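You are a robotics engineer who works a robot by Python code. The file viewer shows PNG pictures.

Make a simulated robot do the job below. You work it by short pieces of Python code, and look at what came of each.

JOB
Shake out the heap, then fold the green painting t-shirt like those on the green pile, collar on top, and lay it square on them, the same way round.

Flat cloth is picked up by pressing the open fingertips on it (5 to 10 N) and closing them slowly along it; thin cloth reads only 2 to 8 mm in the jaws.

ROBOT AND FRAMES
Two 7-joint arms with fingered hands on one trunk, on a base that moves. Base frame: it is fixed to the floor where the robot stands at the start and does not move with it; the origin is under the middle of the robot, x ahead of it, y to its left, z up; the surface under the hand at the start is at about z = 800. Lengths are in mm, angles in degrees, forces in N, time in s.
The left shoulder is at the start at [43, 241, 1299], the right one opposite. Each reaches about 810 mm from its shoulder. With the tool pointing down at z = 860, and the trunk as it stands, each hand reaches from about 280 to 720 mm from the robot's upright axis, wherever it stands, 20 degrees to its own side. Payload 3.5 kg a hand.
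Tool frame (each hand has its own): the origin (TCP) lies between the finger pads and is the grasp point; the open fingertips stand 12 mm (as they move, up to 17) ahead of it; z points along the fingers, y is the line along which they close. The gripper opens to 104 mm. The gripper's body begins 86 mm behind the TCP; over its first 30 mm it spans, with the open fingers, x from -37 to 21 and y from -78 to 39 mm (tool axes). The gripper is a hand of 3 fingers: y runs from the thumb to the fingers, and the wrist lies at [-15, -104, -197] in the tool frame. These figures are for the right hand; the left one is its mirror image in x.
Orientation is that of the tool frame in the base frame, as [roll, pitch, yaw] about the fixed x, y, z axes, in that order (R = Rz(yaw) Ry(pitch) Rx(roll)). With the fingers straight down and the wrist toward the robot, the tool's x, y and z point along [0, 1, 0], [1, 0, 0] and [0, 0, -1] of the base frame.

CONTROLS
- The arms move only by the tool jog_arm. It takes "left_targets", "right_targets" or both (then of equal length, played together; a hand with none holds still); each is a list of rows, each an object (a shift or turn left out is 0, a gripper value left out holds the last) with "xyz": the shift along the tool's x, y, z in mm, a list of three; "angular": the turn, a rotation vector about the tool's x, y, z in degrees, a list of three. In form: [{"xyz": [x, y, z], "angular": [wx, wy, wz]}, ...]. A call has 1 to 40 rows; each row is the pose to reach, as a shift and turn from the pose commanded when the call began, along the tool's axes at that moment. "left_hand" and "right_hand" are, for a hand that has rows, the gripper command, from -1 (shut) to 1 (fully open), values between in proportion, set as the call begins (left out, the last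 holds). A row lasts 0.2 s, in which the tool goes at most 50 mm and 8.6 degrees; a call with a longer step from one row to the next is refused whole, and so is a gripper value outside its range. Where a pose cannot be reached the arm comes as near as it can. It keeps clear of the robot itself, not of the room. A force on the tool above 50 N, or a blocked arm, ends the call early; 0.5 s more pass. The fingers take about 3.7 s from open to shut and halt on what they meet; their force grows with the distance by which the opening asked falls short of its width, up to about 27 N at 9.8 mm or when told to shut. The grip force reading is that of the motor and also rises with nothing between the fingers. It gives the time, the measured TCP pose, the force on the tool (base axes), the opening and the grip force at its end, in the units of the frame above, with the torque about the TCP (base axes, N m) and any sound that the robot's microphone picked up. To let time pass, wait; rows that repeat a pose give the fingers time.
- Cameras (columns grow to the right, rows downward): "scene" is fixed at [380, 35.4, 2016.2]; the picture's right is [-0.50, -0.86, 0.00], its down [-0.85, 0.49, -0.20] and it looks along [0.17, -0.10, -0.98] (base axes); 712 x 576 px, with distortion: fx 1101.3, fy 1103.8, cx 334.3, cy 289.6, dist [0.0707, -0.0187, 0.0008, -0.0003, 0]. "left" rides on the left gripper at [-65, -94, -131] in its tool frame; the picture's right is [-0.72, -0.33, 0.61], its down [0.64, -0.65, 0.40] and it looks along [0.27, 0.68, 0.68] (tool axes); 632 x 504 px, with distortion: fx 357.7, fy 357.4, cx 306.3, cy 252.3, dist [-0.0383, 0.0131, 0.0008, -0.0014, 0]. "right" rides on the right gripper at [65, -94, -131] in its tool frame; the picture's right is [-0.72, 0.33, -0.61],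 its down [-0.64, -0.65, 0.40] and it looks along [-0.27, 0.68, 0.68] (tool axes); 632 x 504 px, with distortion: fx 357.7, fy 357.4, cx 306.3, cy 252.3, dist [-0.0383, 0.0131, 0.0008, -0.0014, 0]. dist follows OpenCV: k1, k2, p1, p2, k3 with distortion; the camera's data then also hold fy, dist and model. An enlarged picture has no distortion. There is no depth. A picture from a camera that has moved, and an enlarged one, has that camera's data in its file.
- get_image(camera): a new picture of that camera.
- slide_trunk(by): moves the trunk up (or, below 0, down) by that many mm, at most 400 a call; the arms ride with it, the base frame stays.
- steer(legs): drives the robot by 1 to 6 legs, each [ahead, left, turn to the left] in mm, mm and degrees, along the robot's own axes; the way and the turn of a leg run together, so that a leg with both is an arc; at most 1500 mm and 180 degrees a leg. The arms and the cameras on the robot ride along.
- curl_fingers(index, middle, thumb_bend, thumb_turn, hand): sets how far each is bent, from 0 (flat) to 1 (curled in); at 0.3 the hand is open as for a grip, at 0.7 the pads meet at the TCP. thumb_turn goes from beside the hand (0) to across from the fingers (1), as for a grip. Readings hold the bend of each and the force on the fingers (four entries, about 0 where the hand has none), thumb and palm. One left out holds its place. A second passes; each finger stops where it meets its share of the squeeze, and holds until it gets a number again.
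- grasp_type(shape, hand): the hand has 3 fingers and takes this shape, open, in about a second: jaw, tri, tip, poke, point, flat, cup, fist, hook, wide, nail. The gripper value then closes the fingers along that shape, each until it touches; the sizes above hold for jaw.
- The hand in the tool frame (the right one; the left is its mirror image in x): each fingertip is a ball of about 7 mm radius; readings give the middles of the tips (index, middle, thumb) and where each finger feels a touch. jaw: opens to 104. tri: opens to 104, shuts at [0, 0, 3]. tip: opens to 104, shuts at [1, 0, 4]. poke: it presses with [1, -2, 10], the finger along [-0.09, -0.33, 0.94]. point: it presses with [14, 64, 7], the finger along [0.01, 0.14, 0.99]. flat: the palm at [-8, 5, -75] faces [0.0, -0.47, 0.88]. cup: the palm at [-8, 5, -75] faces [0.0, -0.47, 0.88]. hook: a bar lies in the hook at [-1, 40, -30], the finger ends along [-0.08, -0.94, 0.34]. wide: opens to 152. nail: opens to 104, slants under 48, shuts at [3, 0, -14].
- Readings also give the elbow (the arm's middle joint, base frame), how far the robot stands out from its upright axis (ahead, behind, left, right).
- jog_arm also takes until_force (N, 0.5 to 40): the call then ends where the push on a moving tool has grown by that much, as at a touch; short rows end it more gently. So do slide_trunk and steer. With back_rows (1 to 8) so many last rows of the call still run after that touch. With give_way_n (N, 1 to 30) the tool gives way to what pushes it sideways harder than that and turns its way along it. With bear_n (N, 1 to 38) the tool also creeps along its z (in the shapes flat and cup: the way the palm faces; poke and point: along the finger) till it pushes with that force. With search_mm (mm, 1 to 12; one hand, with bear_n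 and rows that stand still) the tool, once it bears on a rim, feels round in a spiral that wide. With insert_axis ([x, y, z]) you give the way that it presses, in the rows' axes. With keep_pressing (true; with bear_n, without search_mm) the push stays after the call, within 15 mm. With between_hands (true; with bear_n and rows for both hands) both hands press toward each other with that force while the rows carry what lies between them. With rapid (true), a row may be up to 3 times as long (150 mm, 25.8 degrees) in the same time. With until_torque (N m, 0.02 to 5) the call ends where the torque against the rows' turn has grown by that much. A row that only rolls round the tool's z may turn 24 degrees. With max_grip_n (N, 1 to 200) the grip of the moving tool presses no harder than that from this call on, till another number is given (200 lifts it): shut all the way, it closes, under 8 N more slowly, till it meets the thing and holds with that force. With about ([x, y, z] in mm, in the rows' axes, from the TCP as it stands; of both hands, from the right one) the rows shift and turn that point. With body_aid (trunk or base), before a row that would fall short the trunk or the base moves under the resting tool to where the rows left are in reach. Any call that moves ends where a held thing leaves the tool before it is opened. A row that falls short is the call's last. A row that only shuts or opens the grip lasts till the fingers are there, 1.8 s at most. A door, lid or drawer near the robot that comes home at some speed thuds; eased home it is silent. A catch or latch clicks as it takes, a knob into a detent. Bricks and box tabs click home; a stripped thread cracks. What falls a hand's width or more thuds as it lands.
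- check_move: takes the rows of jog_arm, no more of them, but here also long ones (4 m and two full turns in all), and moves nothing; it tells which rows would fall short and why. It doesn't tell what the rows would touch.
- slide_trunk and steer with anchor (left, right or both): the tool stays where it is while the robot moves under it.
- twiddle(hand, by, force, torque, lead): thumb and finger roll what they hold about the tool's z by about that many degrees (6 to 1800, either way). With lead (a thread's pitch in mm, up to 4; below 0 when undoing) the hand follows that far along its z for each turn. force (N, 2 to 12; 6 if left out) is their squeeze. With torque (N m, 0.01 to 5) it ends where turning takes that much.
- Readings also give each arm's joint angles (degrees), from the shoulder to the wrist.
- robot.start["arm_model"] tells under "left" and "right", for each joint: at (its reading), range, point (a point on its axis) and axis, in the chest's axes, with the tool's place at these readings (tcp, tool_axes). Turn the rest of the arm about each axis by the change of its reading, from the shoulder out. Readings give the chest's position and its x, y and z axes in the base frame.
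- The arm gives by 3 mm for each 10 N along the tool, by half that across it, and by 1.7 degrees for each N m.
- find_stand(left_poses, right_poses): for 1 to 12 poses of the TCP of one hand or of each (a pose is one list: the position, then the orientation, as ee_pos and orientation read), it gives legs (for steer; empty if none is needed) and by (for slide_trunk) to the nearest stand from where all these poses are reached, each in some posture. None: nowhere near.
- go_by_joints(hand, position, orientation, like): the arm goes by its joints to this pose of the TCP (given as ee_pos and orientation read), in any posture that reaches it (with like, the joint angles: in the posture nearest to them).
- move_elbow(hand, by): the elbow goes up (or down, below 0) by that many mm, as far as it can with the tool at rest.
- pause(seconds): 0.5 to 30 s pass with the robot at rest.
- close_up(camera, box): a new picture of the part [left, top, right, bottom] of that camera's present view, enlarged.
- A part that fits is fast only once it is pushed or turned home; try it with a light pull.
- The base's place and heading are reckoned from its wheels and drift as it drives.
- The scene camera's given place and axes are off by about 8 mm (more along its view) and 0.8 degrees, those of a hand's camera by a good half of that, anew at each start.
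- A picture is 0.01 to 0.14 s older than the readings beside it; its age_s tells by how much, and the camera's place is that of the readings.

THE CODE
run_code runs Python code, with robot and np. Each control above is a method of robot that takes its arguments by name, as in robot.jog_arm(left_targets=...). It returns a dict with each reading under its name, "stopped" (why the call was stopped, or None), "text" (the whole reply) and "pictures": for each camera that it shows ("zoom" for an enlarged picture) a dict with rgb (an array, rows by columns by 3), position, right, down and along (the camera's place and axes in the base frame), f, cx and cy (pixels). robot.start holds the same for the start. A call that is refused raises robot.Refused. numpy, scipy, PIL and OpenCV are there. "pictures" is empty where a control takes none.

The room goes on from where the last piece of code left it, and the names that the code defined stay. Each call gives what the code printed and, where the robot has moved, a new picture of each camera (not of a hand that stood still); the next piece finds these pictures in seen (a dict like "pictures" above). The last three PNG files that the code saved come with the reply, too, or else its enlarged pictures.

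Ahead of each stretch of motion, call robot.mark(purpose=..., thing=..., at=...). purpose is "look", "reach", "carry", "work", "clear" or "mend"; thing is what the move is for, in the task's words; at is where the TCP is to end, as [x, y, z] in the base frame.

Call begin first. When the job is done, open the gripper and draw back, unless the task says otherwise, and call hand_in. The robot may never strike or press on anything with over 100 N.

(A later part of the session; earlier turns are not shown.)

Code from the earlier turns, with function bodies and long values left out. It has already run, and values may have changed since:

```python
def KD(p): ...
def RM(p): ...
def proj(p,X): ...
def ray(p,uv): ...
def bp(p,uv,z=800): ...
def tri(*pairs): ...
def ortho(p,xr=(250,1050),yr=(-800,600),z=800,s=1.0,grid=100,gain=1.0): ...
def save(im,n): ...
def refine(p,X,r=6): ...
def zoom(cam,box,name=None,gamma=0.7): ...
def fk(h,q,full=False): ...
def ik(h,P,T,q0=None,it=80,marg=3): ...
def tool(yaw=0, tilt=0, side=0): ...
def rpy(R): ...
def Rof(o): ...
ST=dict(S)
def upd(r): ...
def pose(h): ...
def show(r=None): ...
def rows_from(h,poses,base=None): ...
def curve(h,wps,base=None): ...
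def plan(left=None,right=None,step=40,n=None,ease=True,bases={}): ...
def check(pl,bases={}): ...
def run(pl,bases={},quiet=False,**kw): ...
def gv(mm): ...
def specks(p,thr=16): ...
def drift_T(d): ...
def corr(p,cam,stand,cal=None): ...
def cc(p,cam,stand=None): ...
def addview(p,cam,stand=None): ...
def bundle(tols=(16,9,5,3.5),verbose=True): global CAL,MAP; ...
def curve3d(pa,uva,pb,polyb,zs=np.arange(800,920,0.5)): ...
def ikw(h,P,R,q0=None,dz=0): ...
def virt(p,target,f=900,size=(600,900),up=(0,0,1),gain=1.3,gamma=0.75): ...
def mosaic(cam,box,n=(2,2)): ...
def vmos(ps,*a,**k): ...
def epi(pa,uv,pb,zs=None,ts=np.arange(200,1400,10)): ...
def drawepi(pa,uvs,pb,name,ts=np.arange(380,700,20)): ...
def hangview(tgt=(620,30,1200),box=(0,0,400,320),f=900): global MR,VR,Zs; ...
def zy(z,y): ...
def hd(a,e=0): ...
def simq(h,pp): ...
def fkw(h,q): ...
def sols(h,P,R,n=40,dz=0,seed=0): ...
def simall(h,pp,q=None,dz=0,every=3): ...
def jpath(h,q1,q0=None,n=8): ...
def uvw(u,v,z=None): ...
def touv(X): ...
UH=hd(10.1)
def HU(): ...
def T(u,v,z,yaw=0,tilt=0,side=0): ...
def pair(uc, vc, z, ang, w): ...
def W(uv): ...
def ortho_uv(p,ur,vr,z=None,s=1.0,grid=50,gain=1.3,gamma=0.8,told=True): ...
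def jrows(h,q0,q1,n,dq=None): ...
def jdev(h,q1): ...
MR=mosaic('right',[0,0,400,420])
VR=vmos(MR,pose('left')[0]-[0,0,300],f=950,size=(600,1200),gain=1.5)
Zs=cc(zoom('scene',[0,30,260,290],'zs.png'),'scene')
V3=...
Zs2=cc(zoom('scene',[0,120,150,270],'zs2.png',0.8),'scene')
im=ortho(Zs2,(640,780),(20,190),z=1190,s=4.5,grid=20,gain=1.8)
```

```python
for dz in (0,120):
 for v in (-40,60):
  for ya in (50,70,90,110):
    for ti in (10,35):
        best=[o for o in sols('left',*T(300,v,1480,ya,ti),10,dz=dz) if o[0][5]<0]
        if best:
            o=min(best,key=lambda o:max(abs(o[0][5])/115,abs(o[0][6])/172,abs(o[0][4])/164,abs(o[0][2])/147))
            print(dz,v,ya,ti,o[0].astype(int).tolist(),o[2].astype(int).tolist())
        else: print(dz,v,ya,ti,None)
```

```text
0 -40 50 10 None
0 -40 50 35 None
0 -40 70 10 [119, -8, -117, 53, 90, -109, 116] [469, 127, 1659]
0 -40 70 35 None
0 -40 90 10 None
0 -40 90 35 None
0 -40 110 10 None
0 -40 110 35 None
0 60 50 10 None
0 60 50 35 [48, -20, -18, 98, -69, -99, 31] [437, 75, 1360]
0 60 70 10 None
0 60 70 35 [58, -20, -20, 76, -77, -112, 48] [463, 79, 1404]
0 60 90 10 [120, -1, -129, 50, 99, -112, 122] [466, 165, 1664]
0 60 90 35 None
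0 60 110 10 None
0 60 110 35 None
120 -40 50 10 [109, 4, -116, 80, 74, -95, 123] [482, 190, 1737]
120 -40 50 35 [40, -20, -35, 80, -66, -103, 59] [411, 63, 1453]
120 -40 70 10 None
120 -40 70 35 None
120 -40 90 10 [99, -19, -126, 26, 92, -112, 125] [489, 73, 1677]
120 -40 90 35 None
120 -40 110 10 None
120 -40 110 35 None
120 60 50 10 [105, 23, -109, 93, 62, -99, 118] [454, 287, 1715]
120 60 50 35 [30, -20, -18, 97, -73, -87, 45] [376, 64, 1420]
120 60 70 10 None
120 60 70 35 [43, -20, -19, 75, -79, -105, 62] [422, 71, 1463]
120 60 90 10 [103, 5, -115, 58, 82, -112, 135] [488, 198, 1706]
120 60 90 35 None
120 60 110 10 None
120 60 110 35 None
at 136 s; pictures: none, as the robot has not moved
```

```python
for args in [(310,10,1480,25,45),(320,0,1480,0,55),(335,-20,1500,-30,70),(335,-20,1520,-36,90)]:
    goal=T(*args);o=ikw('left',*goal,[45,10,-25,110,-20,-80,40]);print(args,o,jdev('left',o[0]))
jpath('left',ikw('left',*T(310,10,1480,25,45),[45,10,-25,110,-20,-80,40])[0])
goal=T(310,10,1480,25,45);o=ikw('left',*goal,[45,10,-25,110,-20,-80,40])
try:
    r=upd(robot.go_by_joints(hand='left',position=goal[0].round(1).tolist(),orientation=rpy(goal[1]),like=o[0].tolist()));show()
except robot.Refused as ex: print(ex)
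```

```text
(310, 10, 1480, 25, 45) (array([ 47.,   2., -37., 112., -39., -98.,  39.]), np.float64(0.0), array([ 429.,  178., 1339.]), array([ 549.,   32., 1546.])) (np.float64(250.0), np.float64(1726.0))
(320, 0, 1480, 0, 55) (array([ 37.,  15., -31., 123., -18., -69.,  37.]), np.float64(0.0), array([ 377.,  244., 1309.]), array([ 523.,  110., 1508.])) (np.float64(224.0), np.float64(1696.0))
(335, -20, 1500, -30, 70) (array([ 37.,  32., -29., 112.,  11., -20.,  35.]), np.float64(0.2), array([ 342.,  321., 1333.]), array([ 558.,  207., 1469.])) (np.float64(154.0), np.float64(1635.0))
(335, -20, 1520, -36, 90) (array([ 31.,  21., -21., 100., -12.,  11.,  51.]), np.float64(0.0), array([ 342.,  272., 1298.]), array([ 590.,  217., 1416.])) (np.float64(90.0), np.float64(1569.0))
   [ 761.  118. 1481.] z [ 0.69 -0.33 -0.64] y [ 0.58 -0.28  0.77]
   [ 757.   78. 1571.] z [ 0.87 -0.4  -0.3 ] y [ 0.18 -0.3   0.94]
   [ 736.   65. 1650.] z [ 0.92 -0.39  0.06] y [-0.15 -0.2   0.97]
   [ 714.   83. 1705.] z [ 0.91 -0.25  0.33] y [-0.35 -0.04  0.94]
   [ 708.  118. 1726.] z [ 0.91 -0.03  0.42] y [-0.41  0.11  0.9 ]
   [ 720.  154. 1706.] z [0.94 0.2  0.29] y [-0.34  0.25  0.91]
   [ 741.  173. 1650.] z [ 0.94  0.35 -0.01] y [-0.13  0.37  0.92]
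   [ 751.  169. 1568.] z [ 0.83  0.4  -0.39] y [0.2  0.44 0.88]
   [ 732.  147. 1478.] z [ 0.57  0.41 -0.71] y [0.58 0.42 0.7 ]
it found no way there; nothing moved
at 136 s; pictures: scene
```

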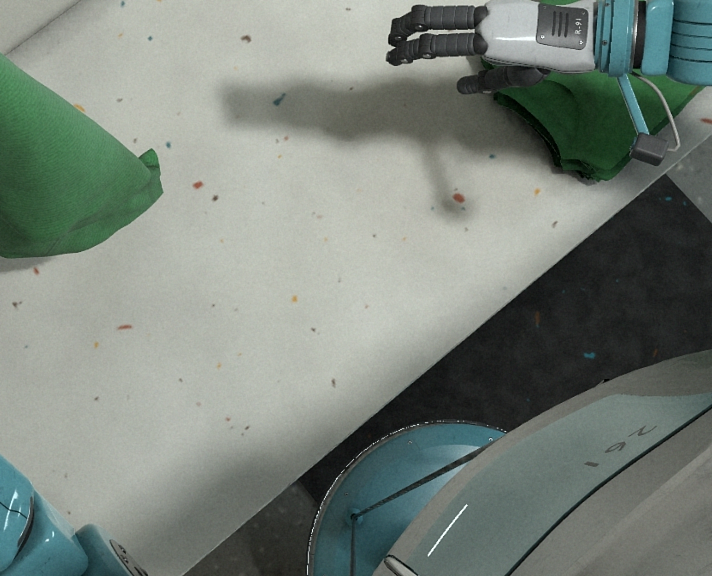

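```python
res=[]
for y1,t1 in [(-52,78),(-52,86),(-56,92)]:
  for y2,t2 in [(-15,70),(-15,80),(-15,90)]:
    L=plan(left=[T(335,-20,1485,y1,t1),T(325,-10,1485,y2,t2),T(310,10,1480,25,48)],step=40)['left']
    o=simall('left',L,every=0)
    c=robot.check_move(left_targets=rows_from('left',L)) if len(L)<=40 else {'text':'long'}
    print(y1,t1,y2,t2,len(L),o[-1][0],max(x[1] for x in o),c['text'][:70].replace('\n',' '))
```

```text
-52 78 -15 70 18 [  15.  -20.    7.  123. -161.   34.  145.] 131.6 left hand would fall short: row 12, 13, 14, 15, 16, 17, 18 (row 12: th
-52 78 -15 80 19 [  15.  -20.    7.  123. -161.   34.  145.] 131.6 left hand would fall short: row 12, 13, 14, 15, 16, 17, 18, 19 (row 12
-52 78 -15 90 20 [  15.  -20.    7.  123. -161.   34.  145.] 131.6 every row is in reach left fingertips at the last pose, as now bent (b
-52 86 -15 70 20 [  15.  -20.    7.  123. -161.   34.  145.] 131.6 left hand would fall short: row 13, 14, 15, 16, 17, 18, 19, 20 (row 13
-52 86 -15 80 20 [  15.  -20.    7.  123. -161.   34.  145.] 131.6 every row is in reach left fingertips at the last pose, as now bent (b
-52 86 -15 90 21 [  15.  -20.    7.  123. -161.   34.  145.] 131.6 every row is in reach left fingertips at the last pose, as now bent (b
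-56 92 -15 70 22 [  15.  -20.    7.  123. -161.   34.  145.] 131.6 every row is in reach left fingertips at the last pose, as now bent (b
-56 92 -15 80 22 [  15.  -20.    7.  123. -161.   34.  145.] 131.6 every row is in reach left fingertips at the last pose, as now bent (b
-56 92 -15 90 22 [  15.  -20.    7.  123. -161.   34.  145.] 131.6 every row is in reach left fingertips at the last pose, as now bent (b
at 136 s; pictures: scene
```

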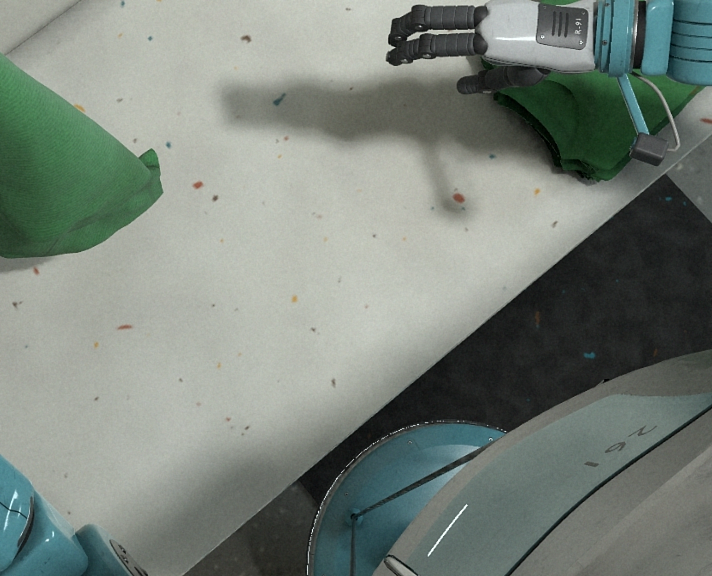

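```python
for (u,v,ya,ti) in [(330,-20,35,50),(330,20,45,50),(330,40,55,50),(330,40,55,65),(330,60,65,60)]:
  for vias in ([(-45,86),(-15,84)],[(-52,86),(-15,80)]):
    L=plan(left=[T(335,-20,1485,*vias[0]),T(330,-10,1485,*vias[1]),T(u,v,1480,ya,ti)],step=40)['left']
    c=robot.check_move(left_targets=rows_from('left',L))
    print(u,v,ya,ti,vias,len(L),c['text'].split('\n')[0][:150])
```

```text
330 -20 35 50 [(-45, 86), (-15, 84)] 20 every row is in reach
330 -20 35 50 [(-52, 86), (-15, 80)] 21 every row is in reach
330 20 45 50 [(-45, 86), (-15, 84)] 21 every row is in reach
330 20 45 50 [(-52, 86), (-15, 80)] 22 every row is in reach
330 40 55 50 [(-45, 86), (-15, 84)] 22 every row is in reach
330 40 55 50 [(-52, 86), (-15, 80)] 24 every row is in reach
330 40 55 65 [(-45, 86), (-15, 84)] 22 every row is in reach
330 40 55 65 [(-52, 86), (-15, 80)] 23 every row is in reach
330 60 65 60 [(-45, 86), (-15, 84)] 23 every row is in reach
330 60 65 60 [(-52, 86), (-15, 80)] 25 every row is in reach
at 136 s; pictures: scene
```

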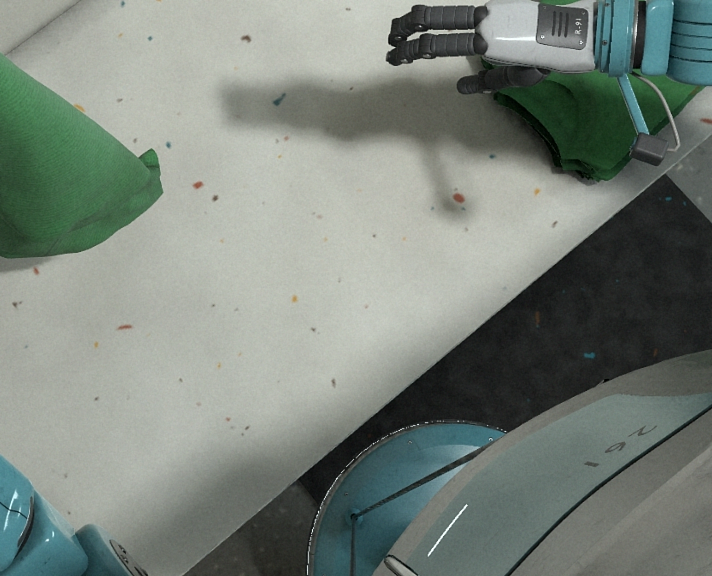

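```python
wl=[T(335,-20,1510,-45,86),T(330,-20,1545,-15,84),T(330,-25,1590,55,62)]
wr=[T(150,-300,1150,20,48),T(150,-220,1170,15,72),T(175,-150,1200,28,98)]
pl=plan(left=wl,right=wr,step=36)
print(len(pl['left']));check(pl)
simall('right',pl['right'],every=3)
```

```text
24
left hand would fall short: row 12, 13, 14, 15, 16, 17, 18, 19, 20, 21, 22, 23, 24 (row 12: the arm would meet the robot's body; short by 4.0 mm and 4.0 degrees; another posture of the arm reaches the last pose; with body_aid the robot looks for a place from which the rows are in reach)
left fingertips at the last pose, as now bent (base frame): [[766.0, 114.0, 1591.0], [748.0, 118.0, 1586.0], [757.0, 111.0, 1581.0]]
right fingertips at the last pose, as now bent (base frame): [[622.0, -35.0, 1242.0], [633.0, -48.0, 1242.0], [635.0, -33.0, 1158.0]]
   0 [2, 54, -41, 99, 9, 16, 33] 0.1 [352, -554, 1339]
   3 [-16, 39, -21, 108, 8, 5, 20] 0.1 [273, -516, 1291]
   6 [-24, 19, -13, 112, 1, 4, 10] 0.0 [205, -436, 1257]
   9 [-24, 5, -15, 102, -4, 25, 2] 0.1 [187, -364, 1244]
   12 [-20, -1, -17, 91, -5, 40, -1] 0.4 [203, -332, 1237]
   15 [-15, -1, -19, 83, -5, 49, 0] 0.0 [228, -322, 1232]
   18 [-9, -3, -21, 74, -6, 59, 1] 0.0 [256, -310, 1229]
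   21 [-2, -3, -22, 64, -6, 69, 2] 0.1 [289, -299, 1229]
   23 [1, -3, -23, 59, -6, 74, 3] 0.4 [307, -295, 1230]
at 136 s; pictures: scene
```

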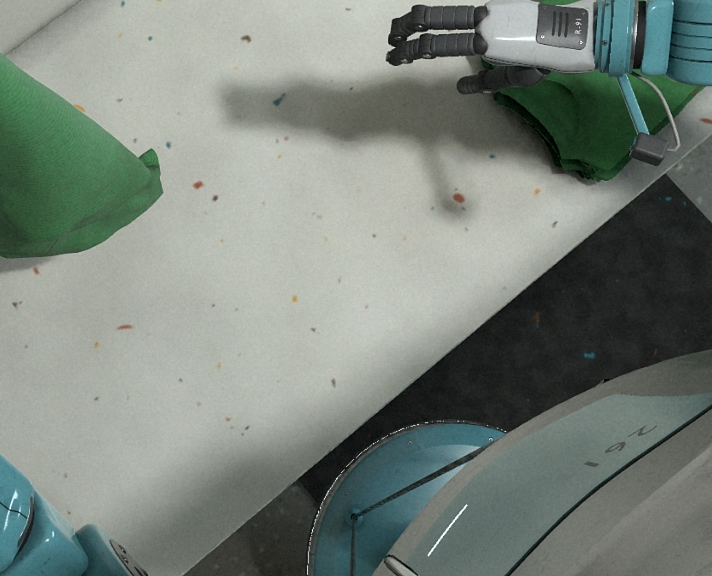

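```python
good=[]
for v1,v2,end in [((335,-20,1485,-45,86),(330,-10,1485,-15,84),(330,-25,1590,55,62)),((335,-20,1485,-50,90),(330,-10,1490,-15,88),(330,-25,1590,55,62)),
                  ((335,-20,1500,-52,95),(330,-10,1520,-15,95),(330,-25,1590,55,66)),((335,-20,1500,-52,95),(330,-10,1520,-15,95),(330,0,1580,55,66)),((335,-20,1485,-50,90),(330,-10,1490,-15,88),(330,0,1560,50,66))]:
    pl=plan(left=[T(*v1),T(*v2),T(*end)],right=wr,step=38)
    c=robot.check_move(**{h+'_targets':rows_from(h,p) for h,p in pl.items()})
    print(end,len(pl['left']),c['text'].split('\n')[0][:170])
    if 'every row' in c['text']: good.append(pl)
```

```text
(330, -25, 1590, 55, 62) 23 every row is in reach
(330, -25, 1590, 55, 62) 25 every row is in reach
(330, -25, 1590, 55, 66) 26 left hand would fall short: row 16, 17, 18, 19, 20, 21, 22, 23, 24, 25, 26 (row 16: the arm would meet the robot's body; short by 6.0 mm and 8.0 degrees; another posture 
(330, 0, 1580, 55, 66) 26 left hand would fall short: row 16, 17, 18, 19, 20, 21, 22, 23, 24, 25, 26 (row 16: the arm would meet the robot's body; short by 5.0 mm and 7.0 degrees; another posture 
(330, 0, 1560, 50, 66) 24 every row is in reach
at 136 s; pictures: scene
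```

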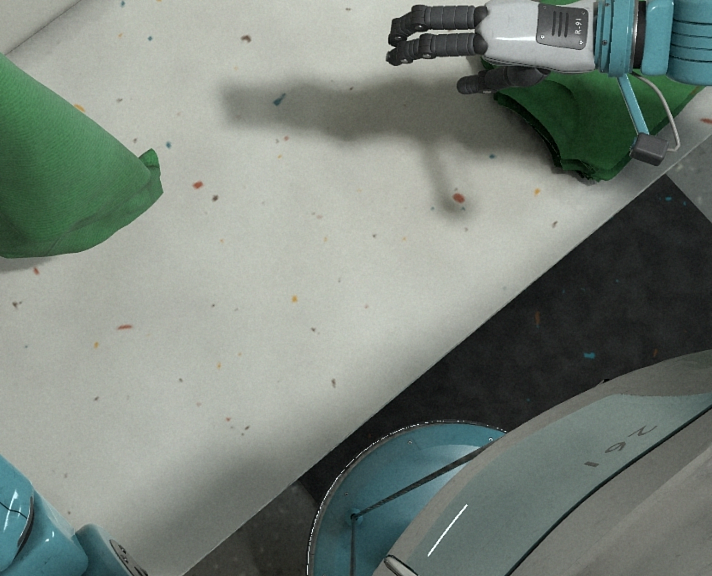

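```python
robot.mark(purpose='mend',thing='take the loose hem corner of the green t-shirt anew',at=[725,55,1290])
r=run(good[1],right_hand=gv(50));print(ST['left_elbow'],ST['right_elbow'])
r=upd(robot.pause(seconds=3.5))
```

```text
left at [ 757.5  112.2 1590.4] err [ 0.  -0.1  0.4] rot err 0.5 F [-1.8, 0.6, -0.6] open 0.0 grip 26.8 q [74.3, -12.4, -52.3, 68.0, -58.6, -111.5, 53.8]
right at [ 627.7  -38.3 1200. ] err [ 0.2  0.2 -0. ] rot err 0.5 F [-0.5, -2.2, 2.5] open 49.0 grip 0.0 q [2.9, -1.2, -27.8, 57.4, -0.3, 74.9, 0.1]
t 141.5 stopped None []
[490.0, 109.0, 1468.0] [317.0, -303.0, 1231.0]
at 145 s; pictures: scene, right, left
```

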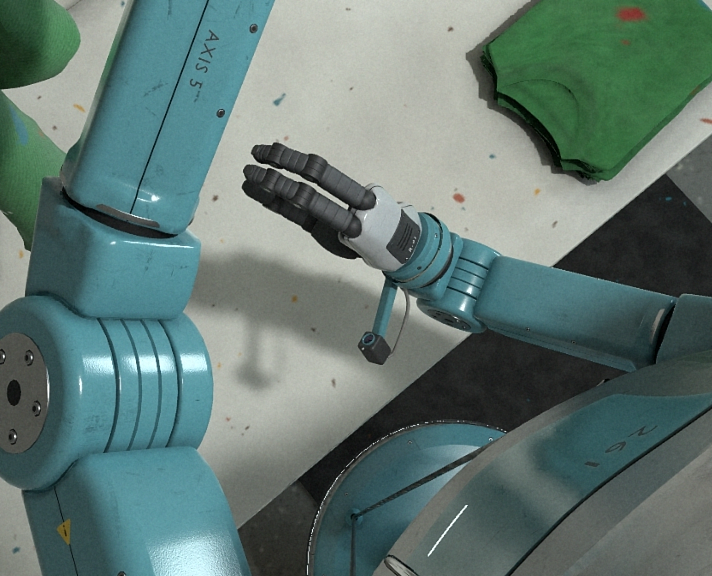

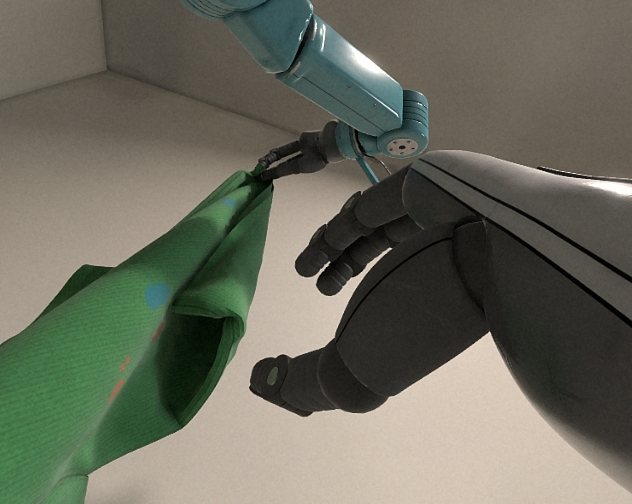

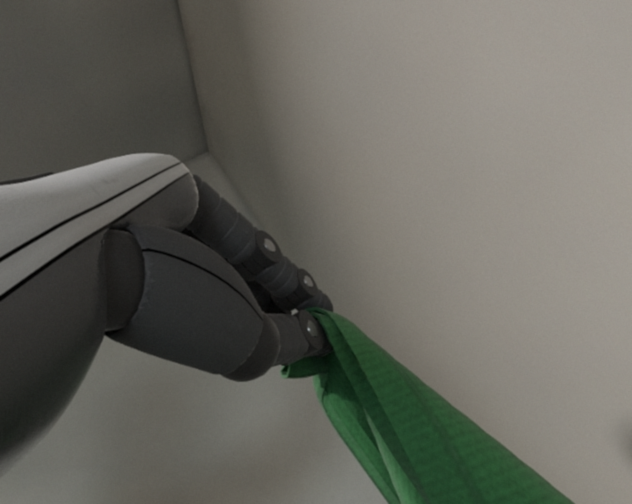

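```python
Zr=cc(zoom('right',[110,160,310,450]),'right');V3=virt(Zr,[725,55,1310],f=1200,size=(700,900),gain=2.2);save(V3['rgb'],'v3.png')
Zr1=cc(zoom('right',[150,260,270,370]),'right');V4=virt(Zr1,Zr1['position']+ray(Zr1,(316,252))[0]*300,f=2000,size=(700,700),gain=2.5);save(V4['rgb'],'v4.png')
Zs2=cc(zoom('scene',[0,0,150,150],'zs2.png',0.7),'scene')
```

```text
at 145 s; pictures: v3.png, v4.png, zs2.png
```

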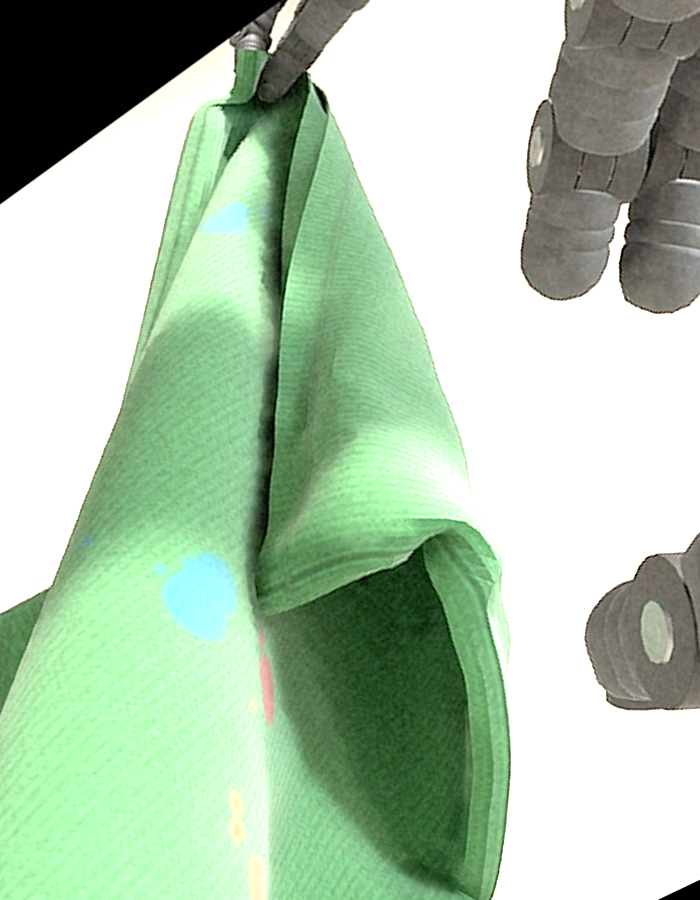

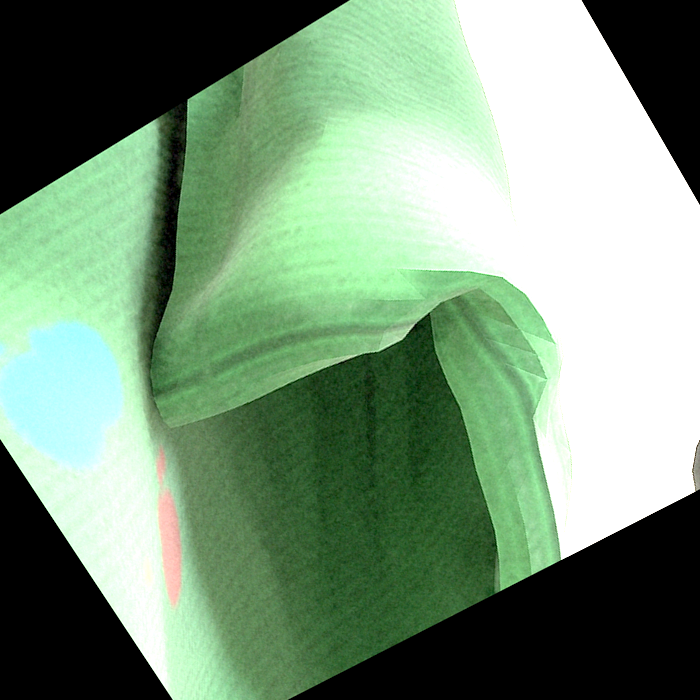

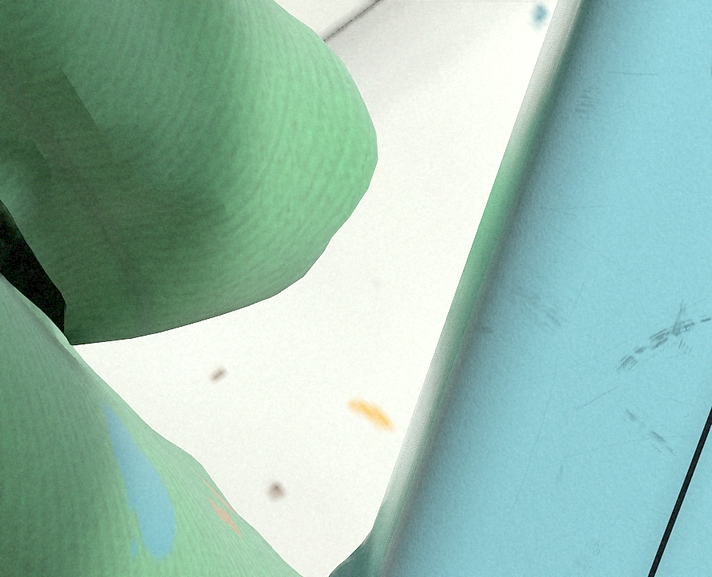

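```python
print('corner',tri((V4,(155,385)),(Zs2,(68,345))))
print('blue',tri((V4,(62,395)),(Zs2,(142,480))))
print('cam',V4['position'])
c=curve3d(Zs2,[(120,340),(200,321),(270,296),(305,274),(350,215),(376,160)],V4,[(155,380),(230,335),(330,295),(420,268),(500,278),(550,335),(562,400)],zs=np.arange(1240,1360,0.5))
Zs2b=dict(Zs2);Zs2b['rgb']=(np.clip(Zs2['rgb']/255*1.3,0,1)**0.7*255).astype(np.uint8)
drawepi(V4,[(155,385),(170,425),(270,388),(380,350),(470,290),(555,350),(180,200),(170,540)],Zs2b,'ep.png',ts=np.arange(230,420,5))
for uv,ts in [((170,425),(300,310,320)),((270,388),(285,295,305)),((380,350),(275,285,295)),((170,540),(310,330))]:
    print(uv,[(V4['position']+ray(V4,uv)[0]*t).round(0).tolist() for t in ts])
```

```text
corner (array([ 748.9,   96.7, 1290. ]), [1.2, 1.2])
blue (array([ 725.6,   98.5, 1274.2]), [2.5, 2.5])
cam [ 496.67392047  -61.97000245 1087.05305681]
(120, 340) [ 745.    86.8 1291.5] 0.8
(200, 321) [ 741.5   72.5 1291. ] 1.3
(270, 296) [ 739.7   59.3 1291. ] 1.4
(305, 274) [ 740.2   51.8 1291.5] 1.6
(350, 215) [ 745.2   39.5 1294. ] 0.4
(376, 160) [ 753.5   30.6 1292. ] 0.2
(170, 425) [[710.0, 70.0, 1251.0], [717.0, 75.0, 1256.0], [724.0, 79.0, 1262.0]]
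(270, 388) [[704.0, 50.0, 1248.0], [711.0, 54.0, 1253.0], [718.0, 58.0, 1259.0]]
(380, 350) [[700.0, 31.0, 1246.0], [708.0, 35.0, 1252.0], [715.0, 38.0, 1258.0]]
(170, 540) [[726.0, 79.0, 1241.0], [741.0, 88.0, 1251.0]]
at 145 s; pictures: ep.png
```

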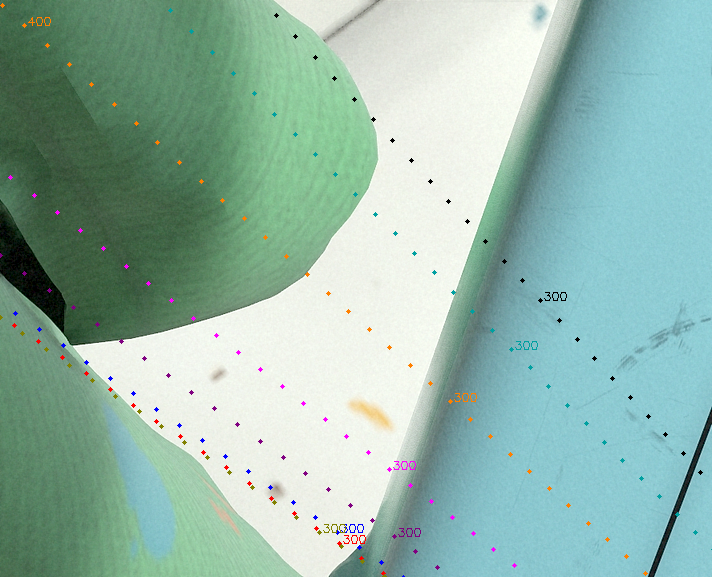

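```python
G0=np.array([752,69,1311.]);Rg=zy(hd(42,32),[-0.62,-0.05,0.78]);print(Rg.T.round(2))
PL,RL=pose('left')
for dz in (0,-60,-120):
    for du in (0,-50,-90):
        sh=UH*du
        oR=ikw('right',G0+sh-[0,0,30],Rg,dz=dz);oL=ikw('left',PL+sh,RL,dz=dz)
        print(dz,du,'R',oR[0].astype(int).tolist(),oR[1],'L',oL[0].astype(int).tolist(),oL[1],oL[2])
print('cam',G0+Rg@[65,-94,-131],'wrist',G0+Rg@[-15,-104,-197])
Zr=cc(zoom('right',[0,200,320,504]),'right');V5=virt(Zr,[725,80,1200],f=600,size=(700,900),gain=1.8);save(V5['rgb'],'v5.png')
Zs3=cc(zoom('scene',[0,60,200,280],'zs3.png',0.7),'scene')
```

```text
[[-0.47  0.82 -0.32]
 [-0.62 -0.05  0.78]
 [ 0.63  0.57  0.53]]
0 0 R [43, -15, -27, 10, -7, 94, -16] 54.5 L [74, -12, -52, 68, -59, -111, 54] 0.0 [ 490.  109. 1468.]
0 -50 R [41, -17, -28, 6, -8, 102, -18] 31.5 L [65, -14, -48, 83, -72, -112, 42] 0.1 [ 477.   98. 1428.]
0 -90 R [38, -18, -28, 6, -9, 107, -21] 14.0 L [60, -16, -47, 92, -80, -112, 34] 0.0 [ 466.   87. 1406.]
-60 0 R [43, -15, -26, 17, -7, 91, -14] 28.8 L [82, -14, -49, 64, -56, -110, 50] 0.2 [ 494.  100. 1449.]
-60 -50 R [43, -17, -27, 11, -8, 100, -17] 3.9 L [75, -16, -45, 79, -68, -112, 38] 0.0 [ 489.   94. 1415.]
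-60 -90 R [26, -12, -29, 43, -10, 87, -16] 0.2 L [70, -18, -43, 88, -77, -112, 29] 0.0 [ 481.   81. 1393.]
-120 0 R [51, -18, -25, 11, -6, 93, -13] 5.4 L [91, -17, -45, 56, -54, -107, 48] 0.2 [ 492.   87. 1436.]
-120 -50 R [31, -11, -28, 49, -9, 77, -12] 0.3 L [86, -17, -43, 72, -62, -112, 36] 0.1 [ 494.   91. 1408.]
-120 -90 R [22, -9, -30, 63, -11, 71, -13] 0.1 L [80, -20, -40, 82, -72, -112, 27] 0.0 [ 490.   77. 1385.]
cam [ 696.9517894    52.50050289 1146.92848783] wrist [ 699.15335286  -50.24888949 1129.79035831]
at 145 s; pictures: v5.png, zs3.png
```

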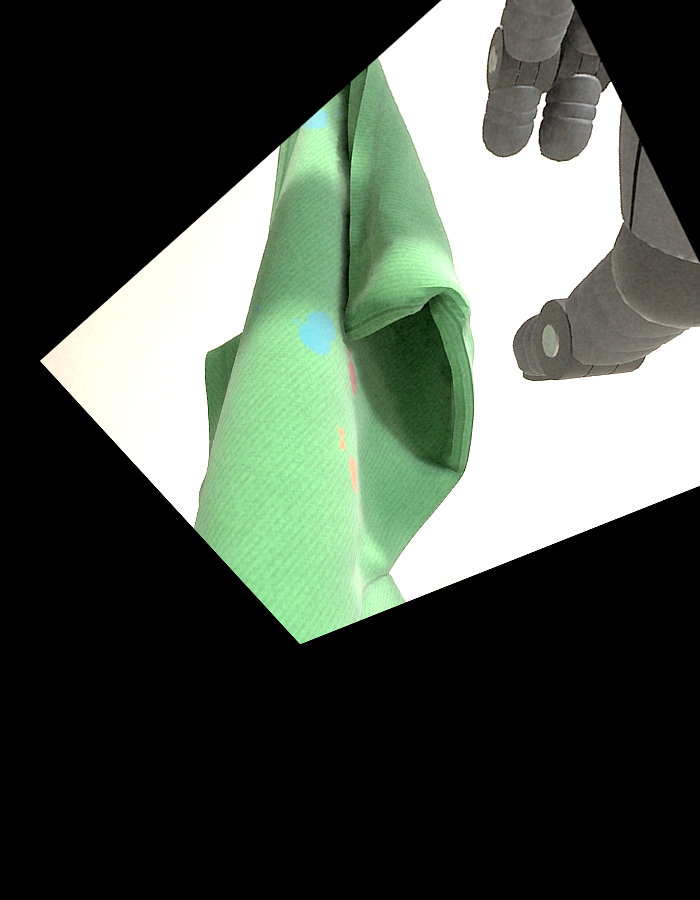

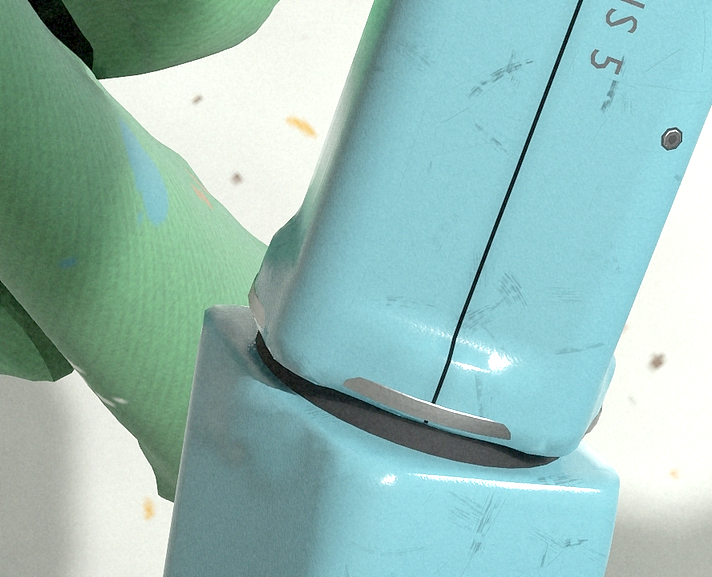

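```python
for dz in (-160,-190,-230):
    oR=ikw('right',G0-[0,0,30],Rg,dz=dz);oL=ikw('left',PL,RL,dz=dz)
    print(dz,'R',oR[0].astype(int).tolist(),oR[1],'L',oL[0].astype(int).tolist(),oL[1],oL[2])
r=upd(robot.slide_trunk(by=-180,anchor='both'));show()
Zr1=cc(zoom('right',[150,260,270,370]),'right');V4=virt(Zr1,Zr1['position']+ray(Zr1,(316,252))[0]*300,f=2000,size=(700,700),gain=2.5);save(V4['rgb'],'v4.png')
Zs2=cc(zoom('scene',[0,0,150,150],'zs2.png',0.7),'scene')
```

```text
-160 R [44, -14, -26, 35, -7, 79, -10] 0.2 L [98, -20, -42, 47, -52, -104, 48] 0.1 [ 484.   75. 1431.]
-190 R [42, -12, -26, 46, -7, 71, -9] 0.1 L [107, -20, -46, 38, -42, -103, 51] 0.3 [ 473.   70. 1438.]
-230 R [41, -11, -26, 55, -7, 62, -7] 0.1 L [125, -20, -89, 24, 11, -98, 63] 4.3 [ 438.   56. 1459.]
left [757.5, 112.2, 1590.4] [117.8, 0.4, 155.3] F [-1.8, 1.4, 0.0] open 0.0 grip 27.6 q [102.4, -19.8, -40.8, 48.6, -52.1, -104.7, 45.1] elb [495.0, 77.0, 1422.0]
right [628.5, -38.3, 1200.3] [81.8, 0.4, 128.3] F [0.0, -1.7, 2.5] open 49.0 grip 0.0 q [-6.0, 3.5, -27.8, 108.8, -1.3, 35.4, 0.2] elb [277.0, -335.0, 1050.0]
t 148.5 stopped None base [217.4, -94.3, 10.4] chest [231.7, -93.8, 1352.8] [-445.0, 309.0]
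at 149 s; pictures: scene, v4.png, zs2.png
```

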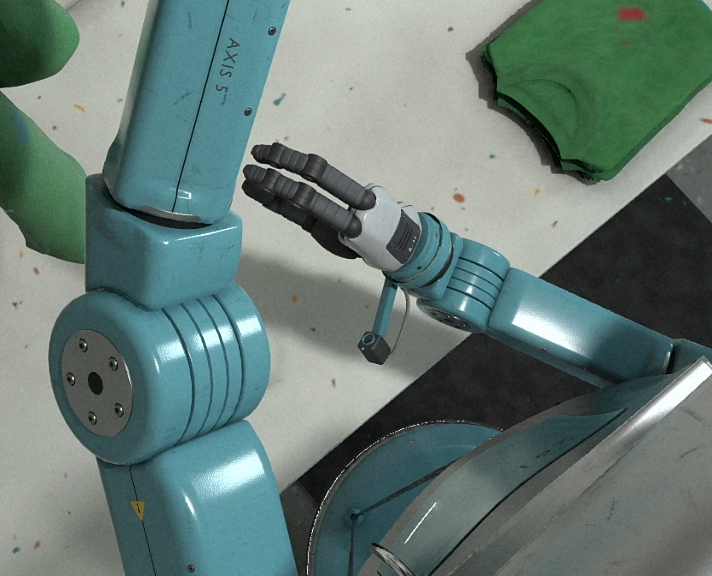

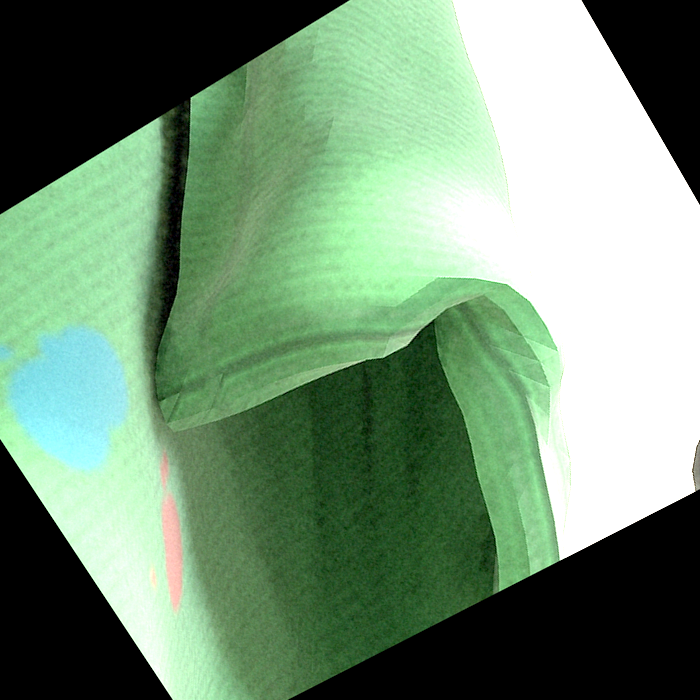

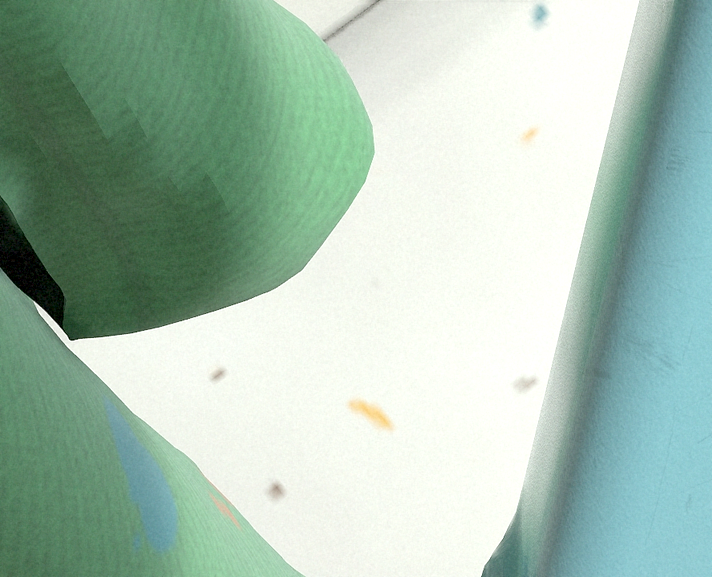

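```python
G=np.array([755,70,1309.])
robot.mark(purpose='reach',thing='loose hem corner of the green t-shirt',at=G.tolist())
pl=plan(right=[(G-75*Rg[:,2]-[0,0,8],Rg),(G,Rg)],step=28)
r=check(pl)
if 'every row' in r['text']:
    r=run(pl,right_hand=gv(60));print(ST['right_elbow'])
    Zr=cc(zoom('right',[130,170,430,440],'zr.png',0.65),'right');Zs2=cc(zoom('scene',[0,0,180,180],'zs2.png',0.7),'scene')
```

```text
every row is in reach
right fingertips at the last pose, as now bent (base frame): [[735.0, 75.0, 1334.0], [743.0, 61.0, 1339.0], [777.0, 73.0, 1284.0]]
right at [ 755.6   69.8 1308.7] err [ 0.6 -0.2 -0.3] rot err 0.0 F [0.8, -2.0, 3.5] open 58.1 grip 0.1 q [46.6, -3.2, -45.9, 55.2, 16.8, 65.2, -19.5]
t 151.2 stopped None []
[508.0, -250.0, 1148.0]
at 152 s; pictures: scene, right, zr.png, zs2.png
```

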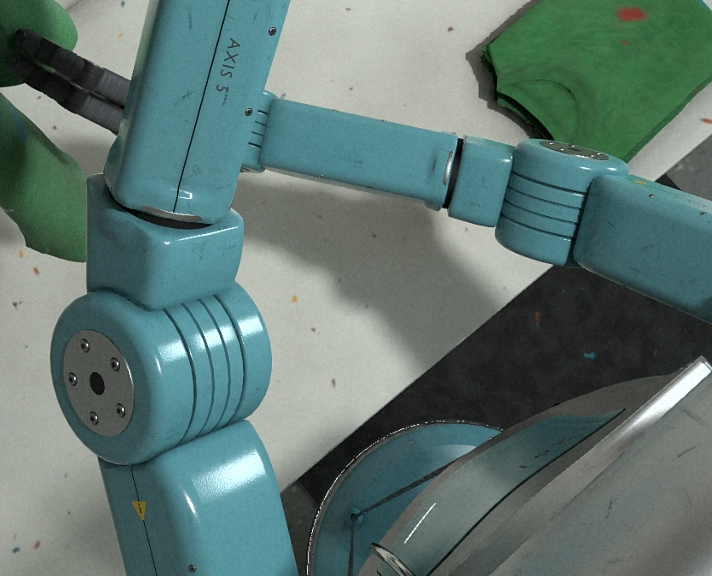

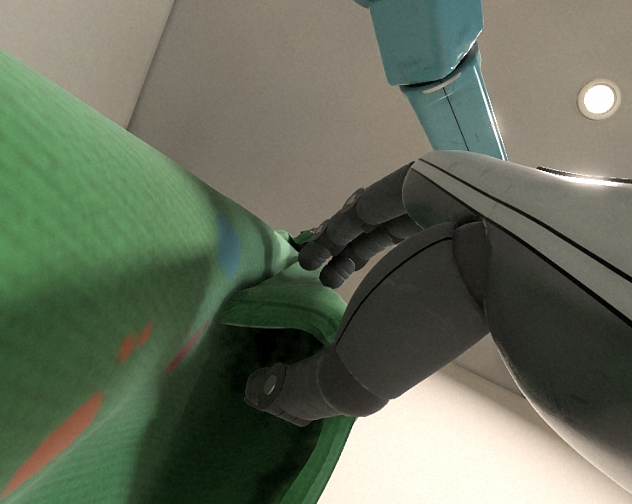

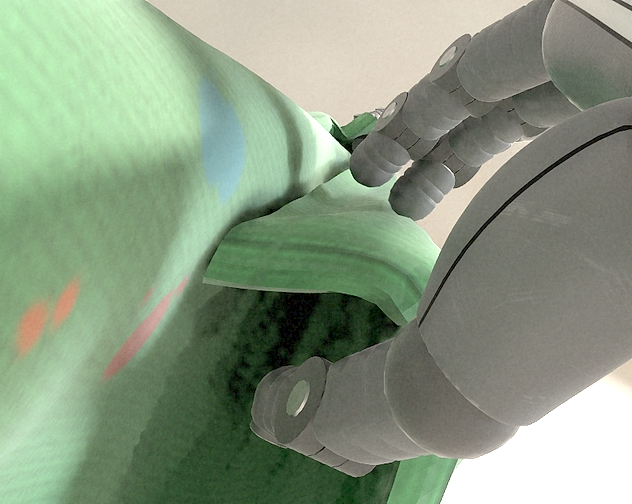

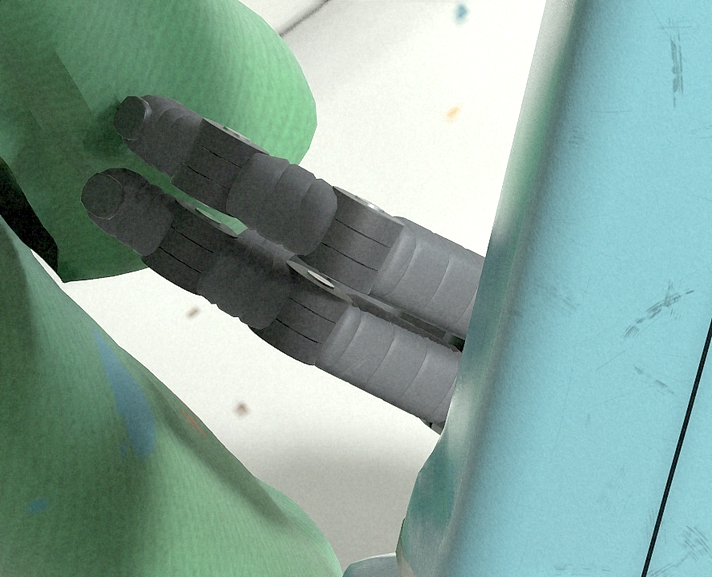

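```python
r=upd(robot.jog_arm(right_targets=[{}],right_hand=-1))
print(ST['right_opening'],ST['right_finger_force'],ST['right_fingertips'])
Zr=cc(zoom('right',[130,170,430,440],'zr.png',0.65),'right');Zs2=cc(zoom('scene',[0,0,180,180],'zs2.png',0.7),'scene')
print(np.linalg.norm(pose('left')[0]-pose('right')[0]))
```

```text
0.0 27.1 [[5.8, 1.6, 3.7], [-9.3, 0.5, 4.8], [0.5, -8.9, 3.6]]
284.7302231938155
at 155 s; pictures: scene, right, zr.png, zs2.png
```

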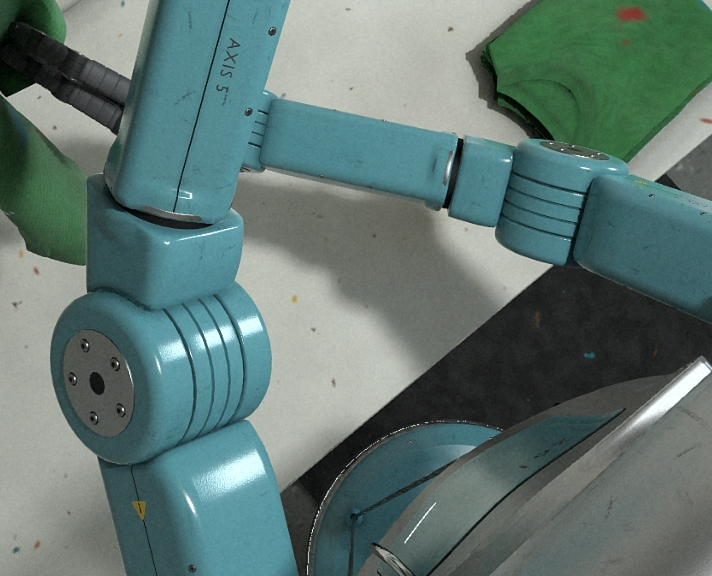

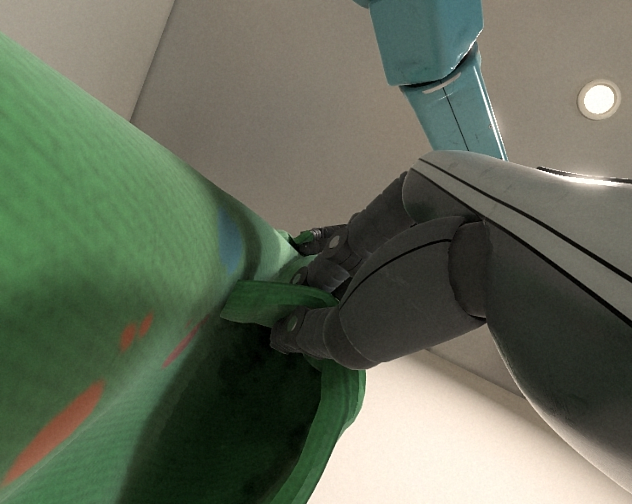

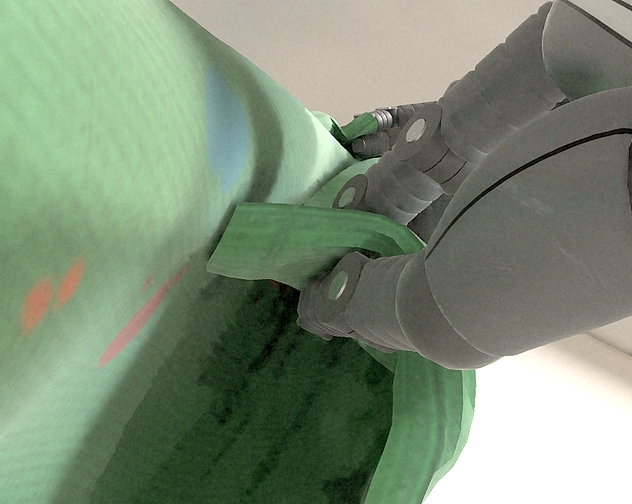

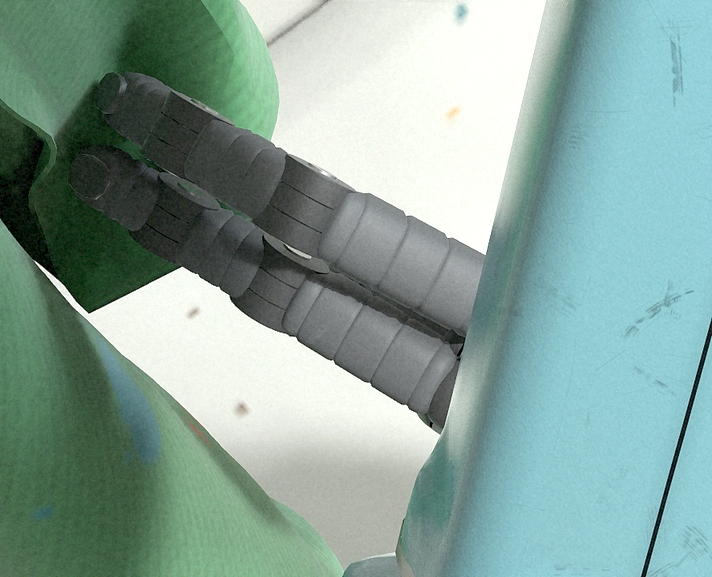

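```python
def sph(b,e,d): return d*np.array([np.cos(np.radians(e))*np.cos(np.radians(b)),np.cos(np.radians(e))*np.sin(np.radians(b)),np.sin(np.radians(e))])
wl=[];wr=[]
for (u,v,z,ya,ti),(b,e,d),Rr in [((350,-60,1570,25,60),(215,-62,278),zy(hd(45,15),[-0.35,-0.05,0.93])),((375,-150,1530,-10,58),(205,-38,278),tool(52,80)),((392,-250,1485,-35,56),(195,-15,282),tool(68,64)),((395,-320,1460,-45,55),(190.1,0,286),tool(76,55))]:
    a=T(u,v,z,ya,ti);wl.append(a);wr.append((a[0]+sph(b,e,d),Rr))
pl=plan(left=wl,right=wr,step=34)
print(len(pl['left']),[int(np.linalg.norm(a[0]-b[0])) for a,b in zip(pl['left'],pl['right'])]);check(pl)
for h in pl: print(h);simall(h,pl[h],every=4)
```

```text
19 [283, 280, 279, 278, 277, 278, 278, 278, 277, 277, 277, 278, 278, 279, 280, 281, 282, 284, 286]
right hand would fall short: row 12, 13, 14, 15, 16, 17, 18, 19 (row 12: joint 4 at its end (1 is at the shoulder); short by 11.0 mm and 2.0 degrees; another posture of the arm reaches the last pose; with body_aid the robot looks for a place from which the rows are in reach)
left fingertips at the last pose, as now bent (base frame): [[874.0, -174.0, 1460.0], [879.0, -156.0, 1455.0], [871.0, -165.0, 1451.0]]
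right fingertips at the last pose, as now bent (base frame): [[587.0, -211.0, 1458.0], [603.0, -215.0, 1458.0], [592.0, -219.0, 1449.0]]
left
   0 [101, -19, -40, 53, -51, -104, 43] 0.0 [498, 84, 1413]
   4 [91, -13, -35, 77, -39, -95, 36] 0.0 [510, 114, 1366]
   8 [84, -11, -31, 87, -22, -83, 31] 0.0 [511, 129, 1330]
   12 [79, -10, -28, 85, -2, -67, 25] 0.0 [508, 133, 1307]
   16 [80, -13, -30, 68, 23, -46, 12] 0.2 [508, 119, 1313]
   18 [83, -17, -32, 56, 33, -37, 4] 0.2 [507, 98, 1330]
right
   0 [43, -1, -46, 64, 18, 60, -20] 0.1 [500, -266, 1135]
   4 [27, 12, -42, 103, 26, 30, -21] 0.0 [445, -342, 1086]
   8 [14, 15, -26, 131, 37, -4, -19] 0.1 [388, -376, 1065]
   12 [18, 33, -9, 141, 60, -24, -3] 22.2 [420, -467, 1112]
   16 [30, 62, 7, 138, 106, -35, -5] 0.3 [430, -575, 1240]
   18 [43, 64, 5, 127, 122, -50, -11] 0.1 [449, -575, 1269]
at 158 s; pictures: scene
```

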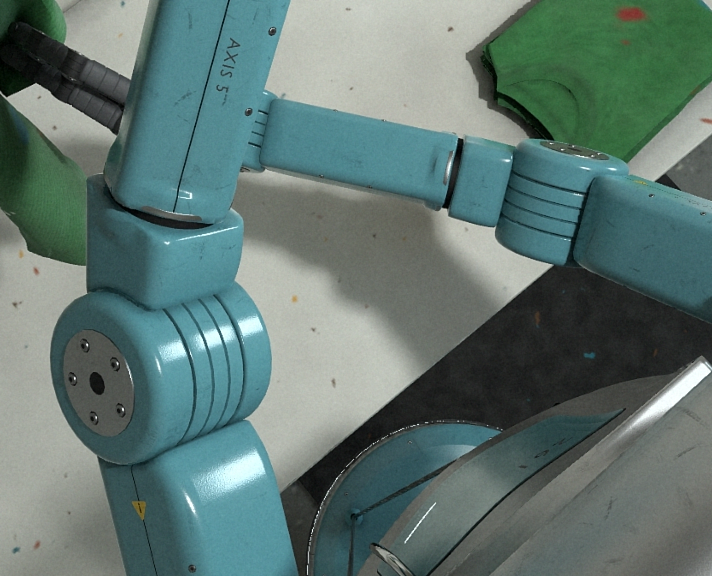

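```python
wl=[];wr=[]
for (u,v,z,ya,ti),(b,e,d),Rr in [((355,-60,1570,25,60),(225,-62,278),zy(hd(48,15),[-0.35,-0.05,0.93])),((385,-150,1535,-10,58),(222,-38,278),tool(62,80)),((398,-250,1490,-35,56),(208,-15,282),tool(78,62)),((395,-320,1465,-45,55),(190.1,0,286),tool(80,54))]:
    a=T(u,v,z,ya,ti);wl.append(a);wr.append((a[0]+sph(b,e,d),Rr))
pl=plan(left=wl,right=wr,step=32)
print(len(pl['left']),max(int(np.linalg.norm(a[0]-b[0])) for a,b in zip(pl['left'],pl['right'])));r=check(pl)
if 'every row' in r['text']:
    robot.mark(purpose='work',thing='spread the green t-shirt between both hands',at=wl[-1][0].round(0).tolist())
    r=run(pl);print(ST['left_elbow'],ST['right_elbow'])
```

```text
20 285
every row is in reach
left fingertips at the last pose, as now bent (base frame): [[874.0, -174.0, 1465.0], [879.0, -156.0, 1460.0], [871.0, -165.0, 1456.0]]
right fingertips at the last pose, as now bent (base frame): [[587.0, -211.0, 1463.0], [603.0, -215.0, 1462.0], [592.0, -219.0, 1454.0]]
left at [ 873.8 -165.8 1464.7] err [-0.8  0.3 -0.3] rot err 0.2 F [1.1, 1.6, -1.2] open 0.0 grip 27.2 q [97.5, -4.8, -65.6, 55.5, 43.6, -25.0, 33.8]
right at [ 592.7 -216.7 1464.2] err [-0.3 -0.4 -0.8] rot err 0.3 F [-0.2, -1.0, 0.2] open 0.0 grip 27.1 q [72.3, 84.5, -37.5, 122.9, -23.2, 37.6, 137.9]
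t 163.1 stopped None []
[509.0, 149.0, 1390.0] [399.0, -611.0, 1356.0]
at 163 s; pictures: scene, right, left
```

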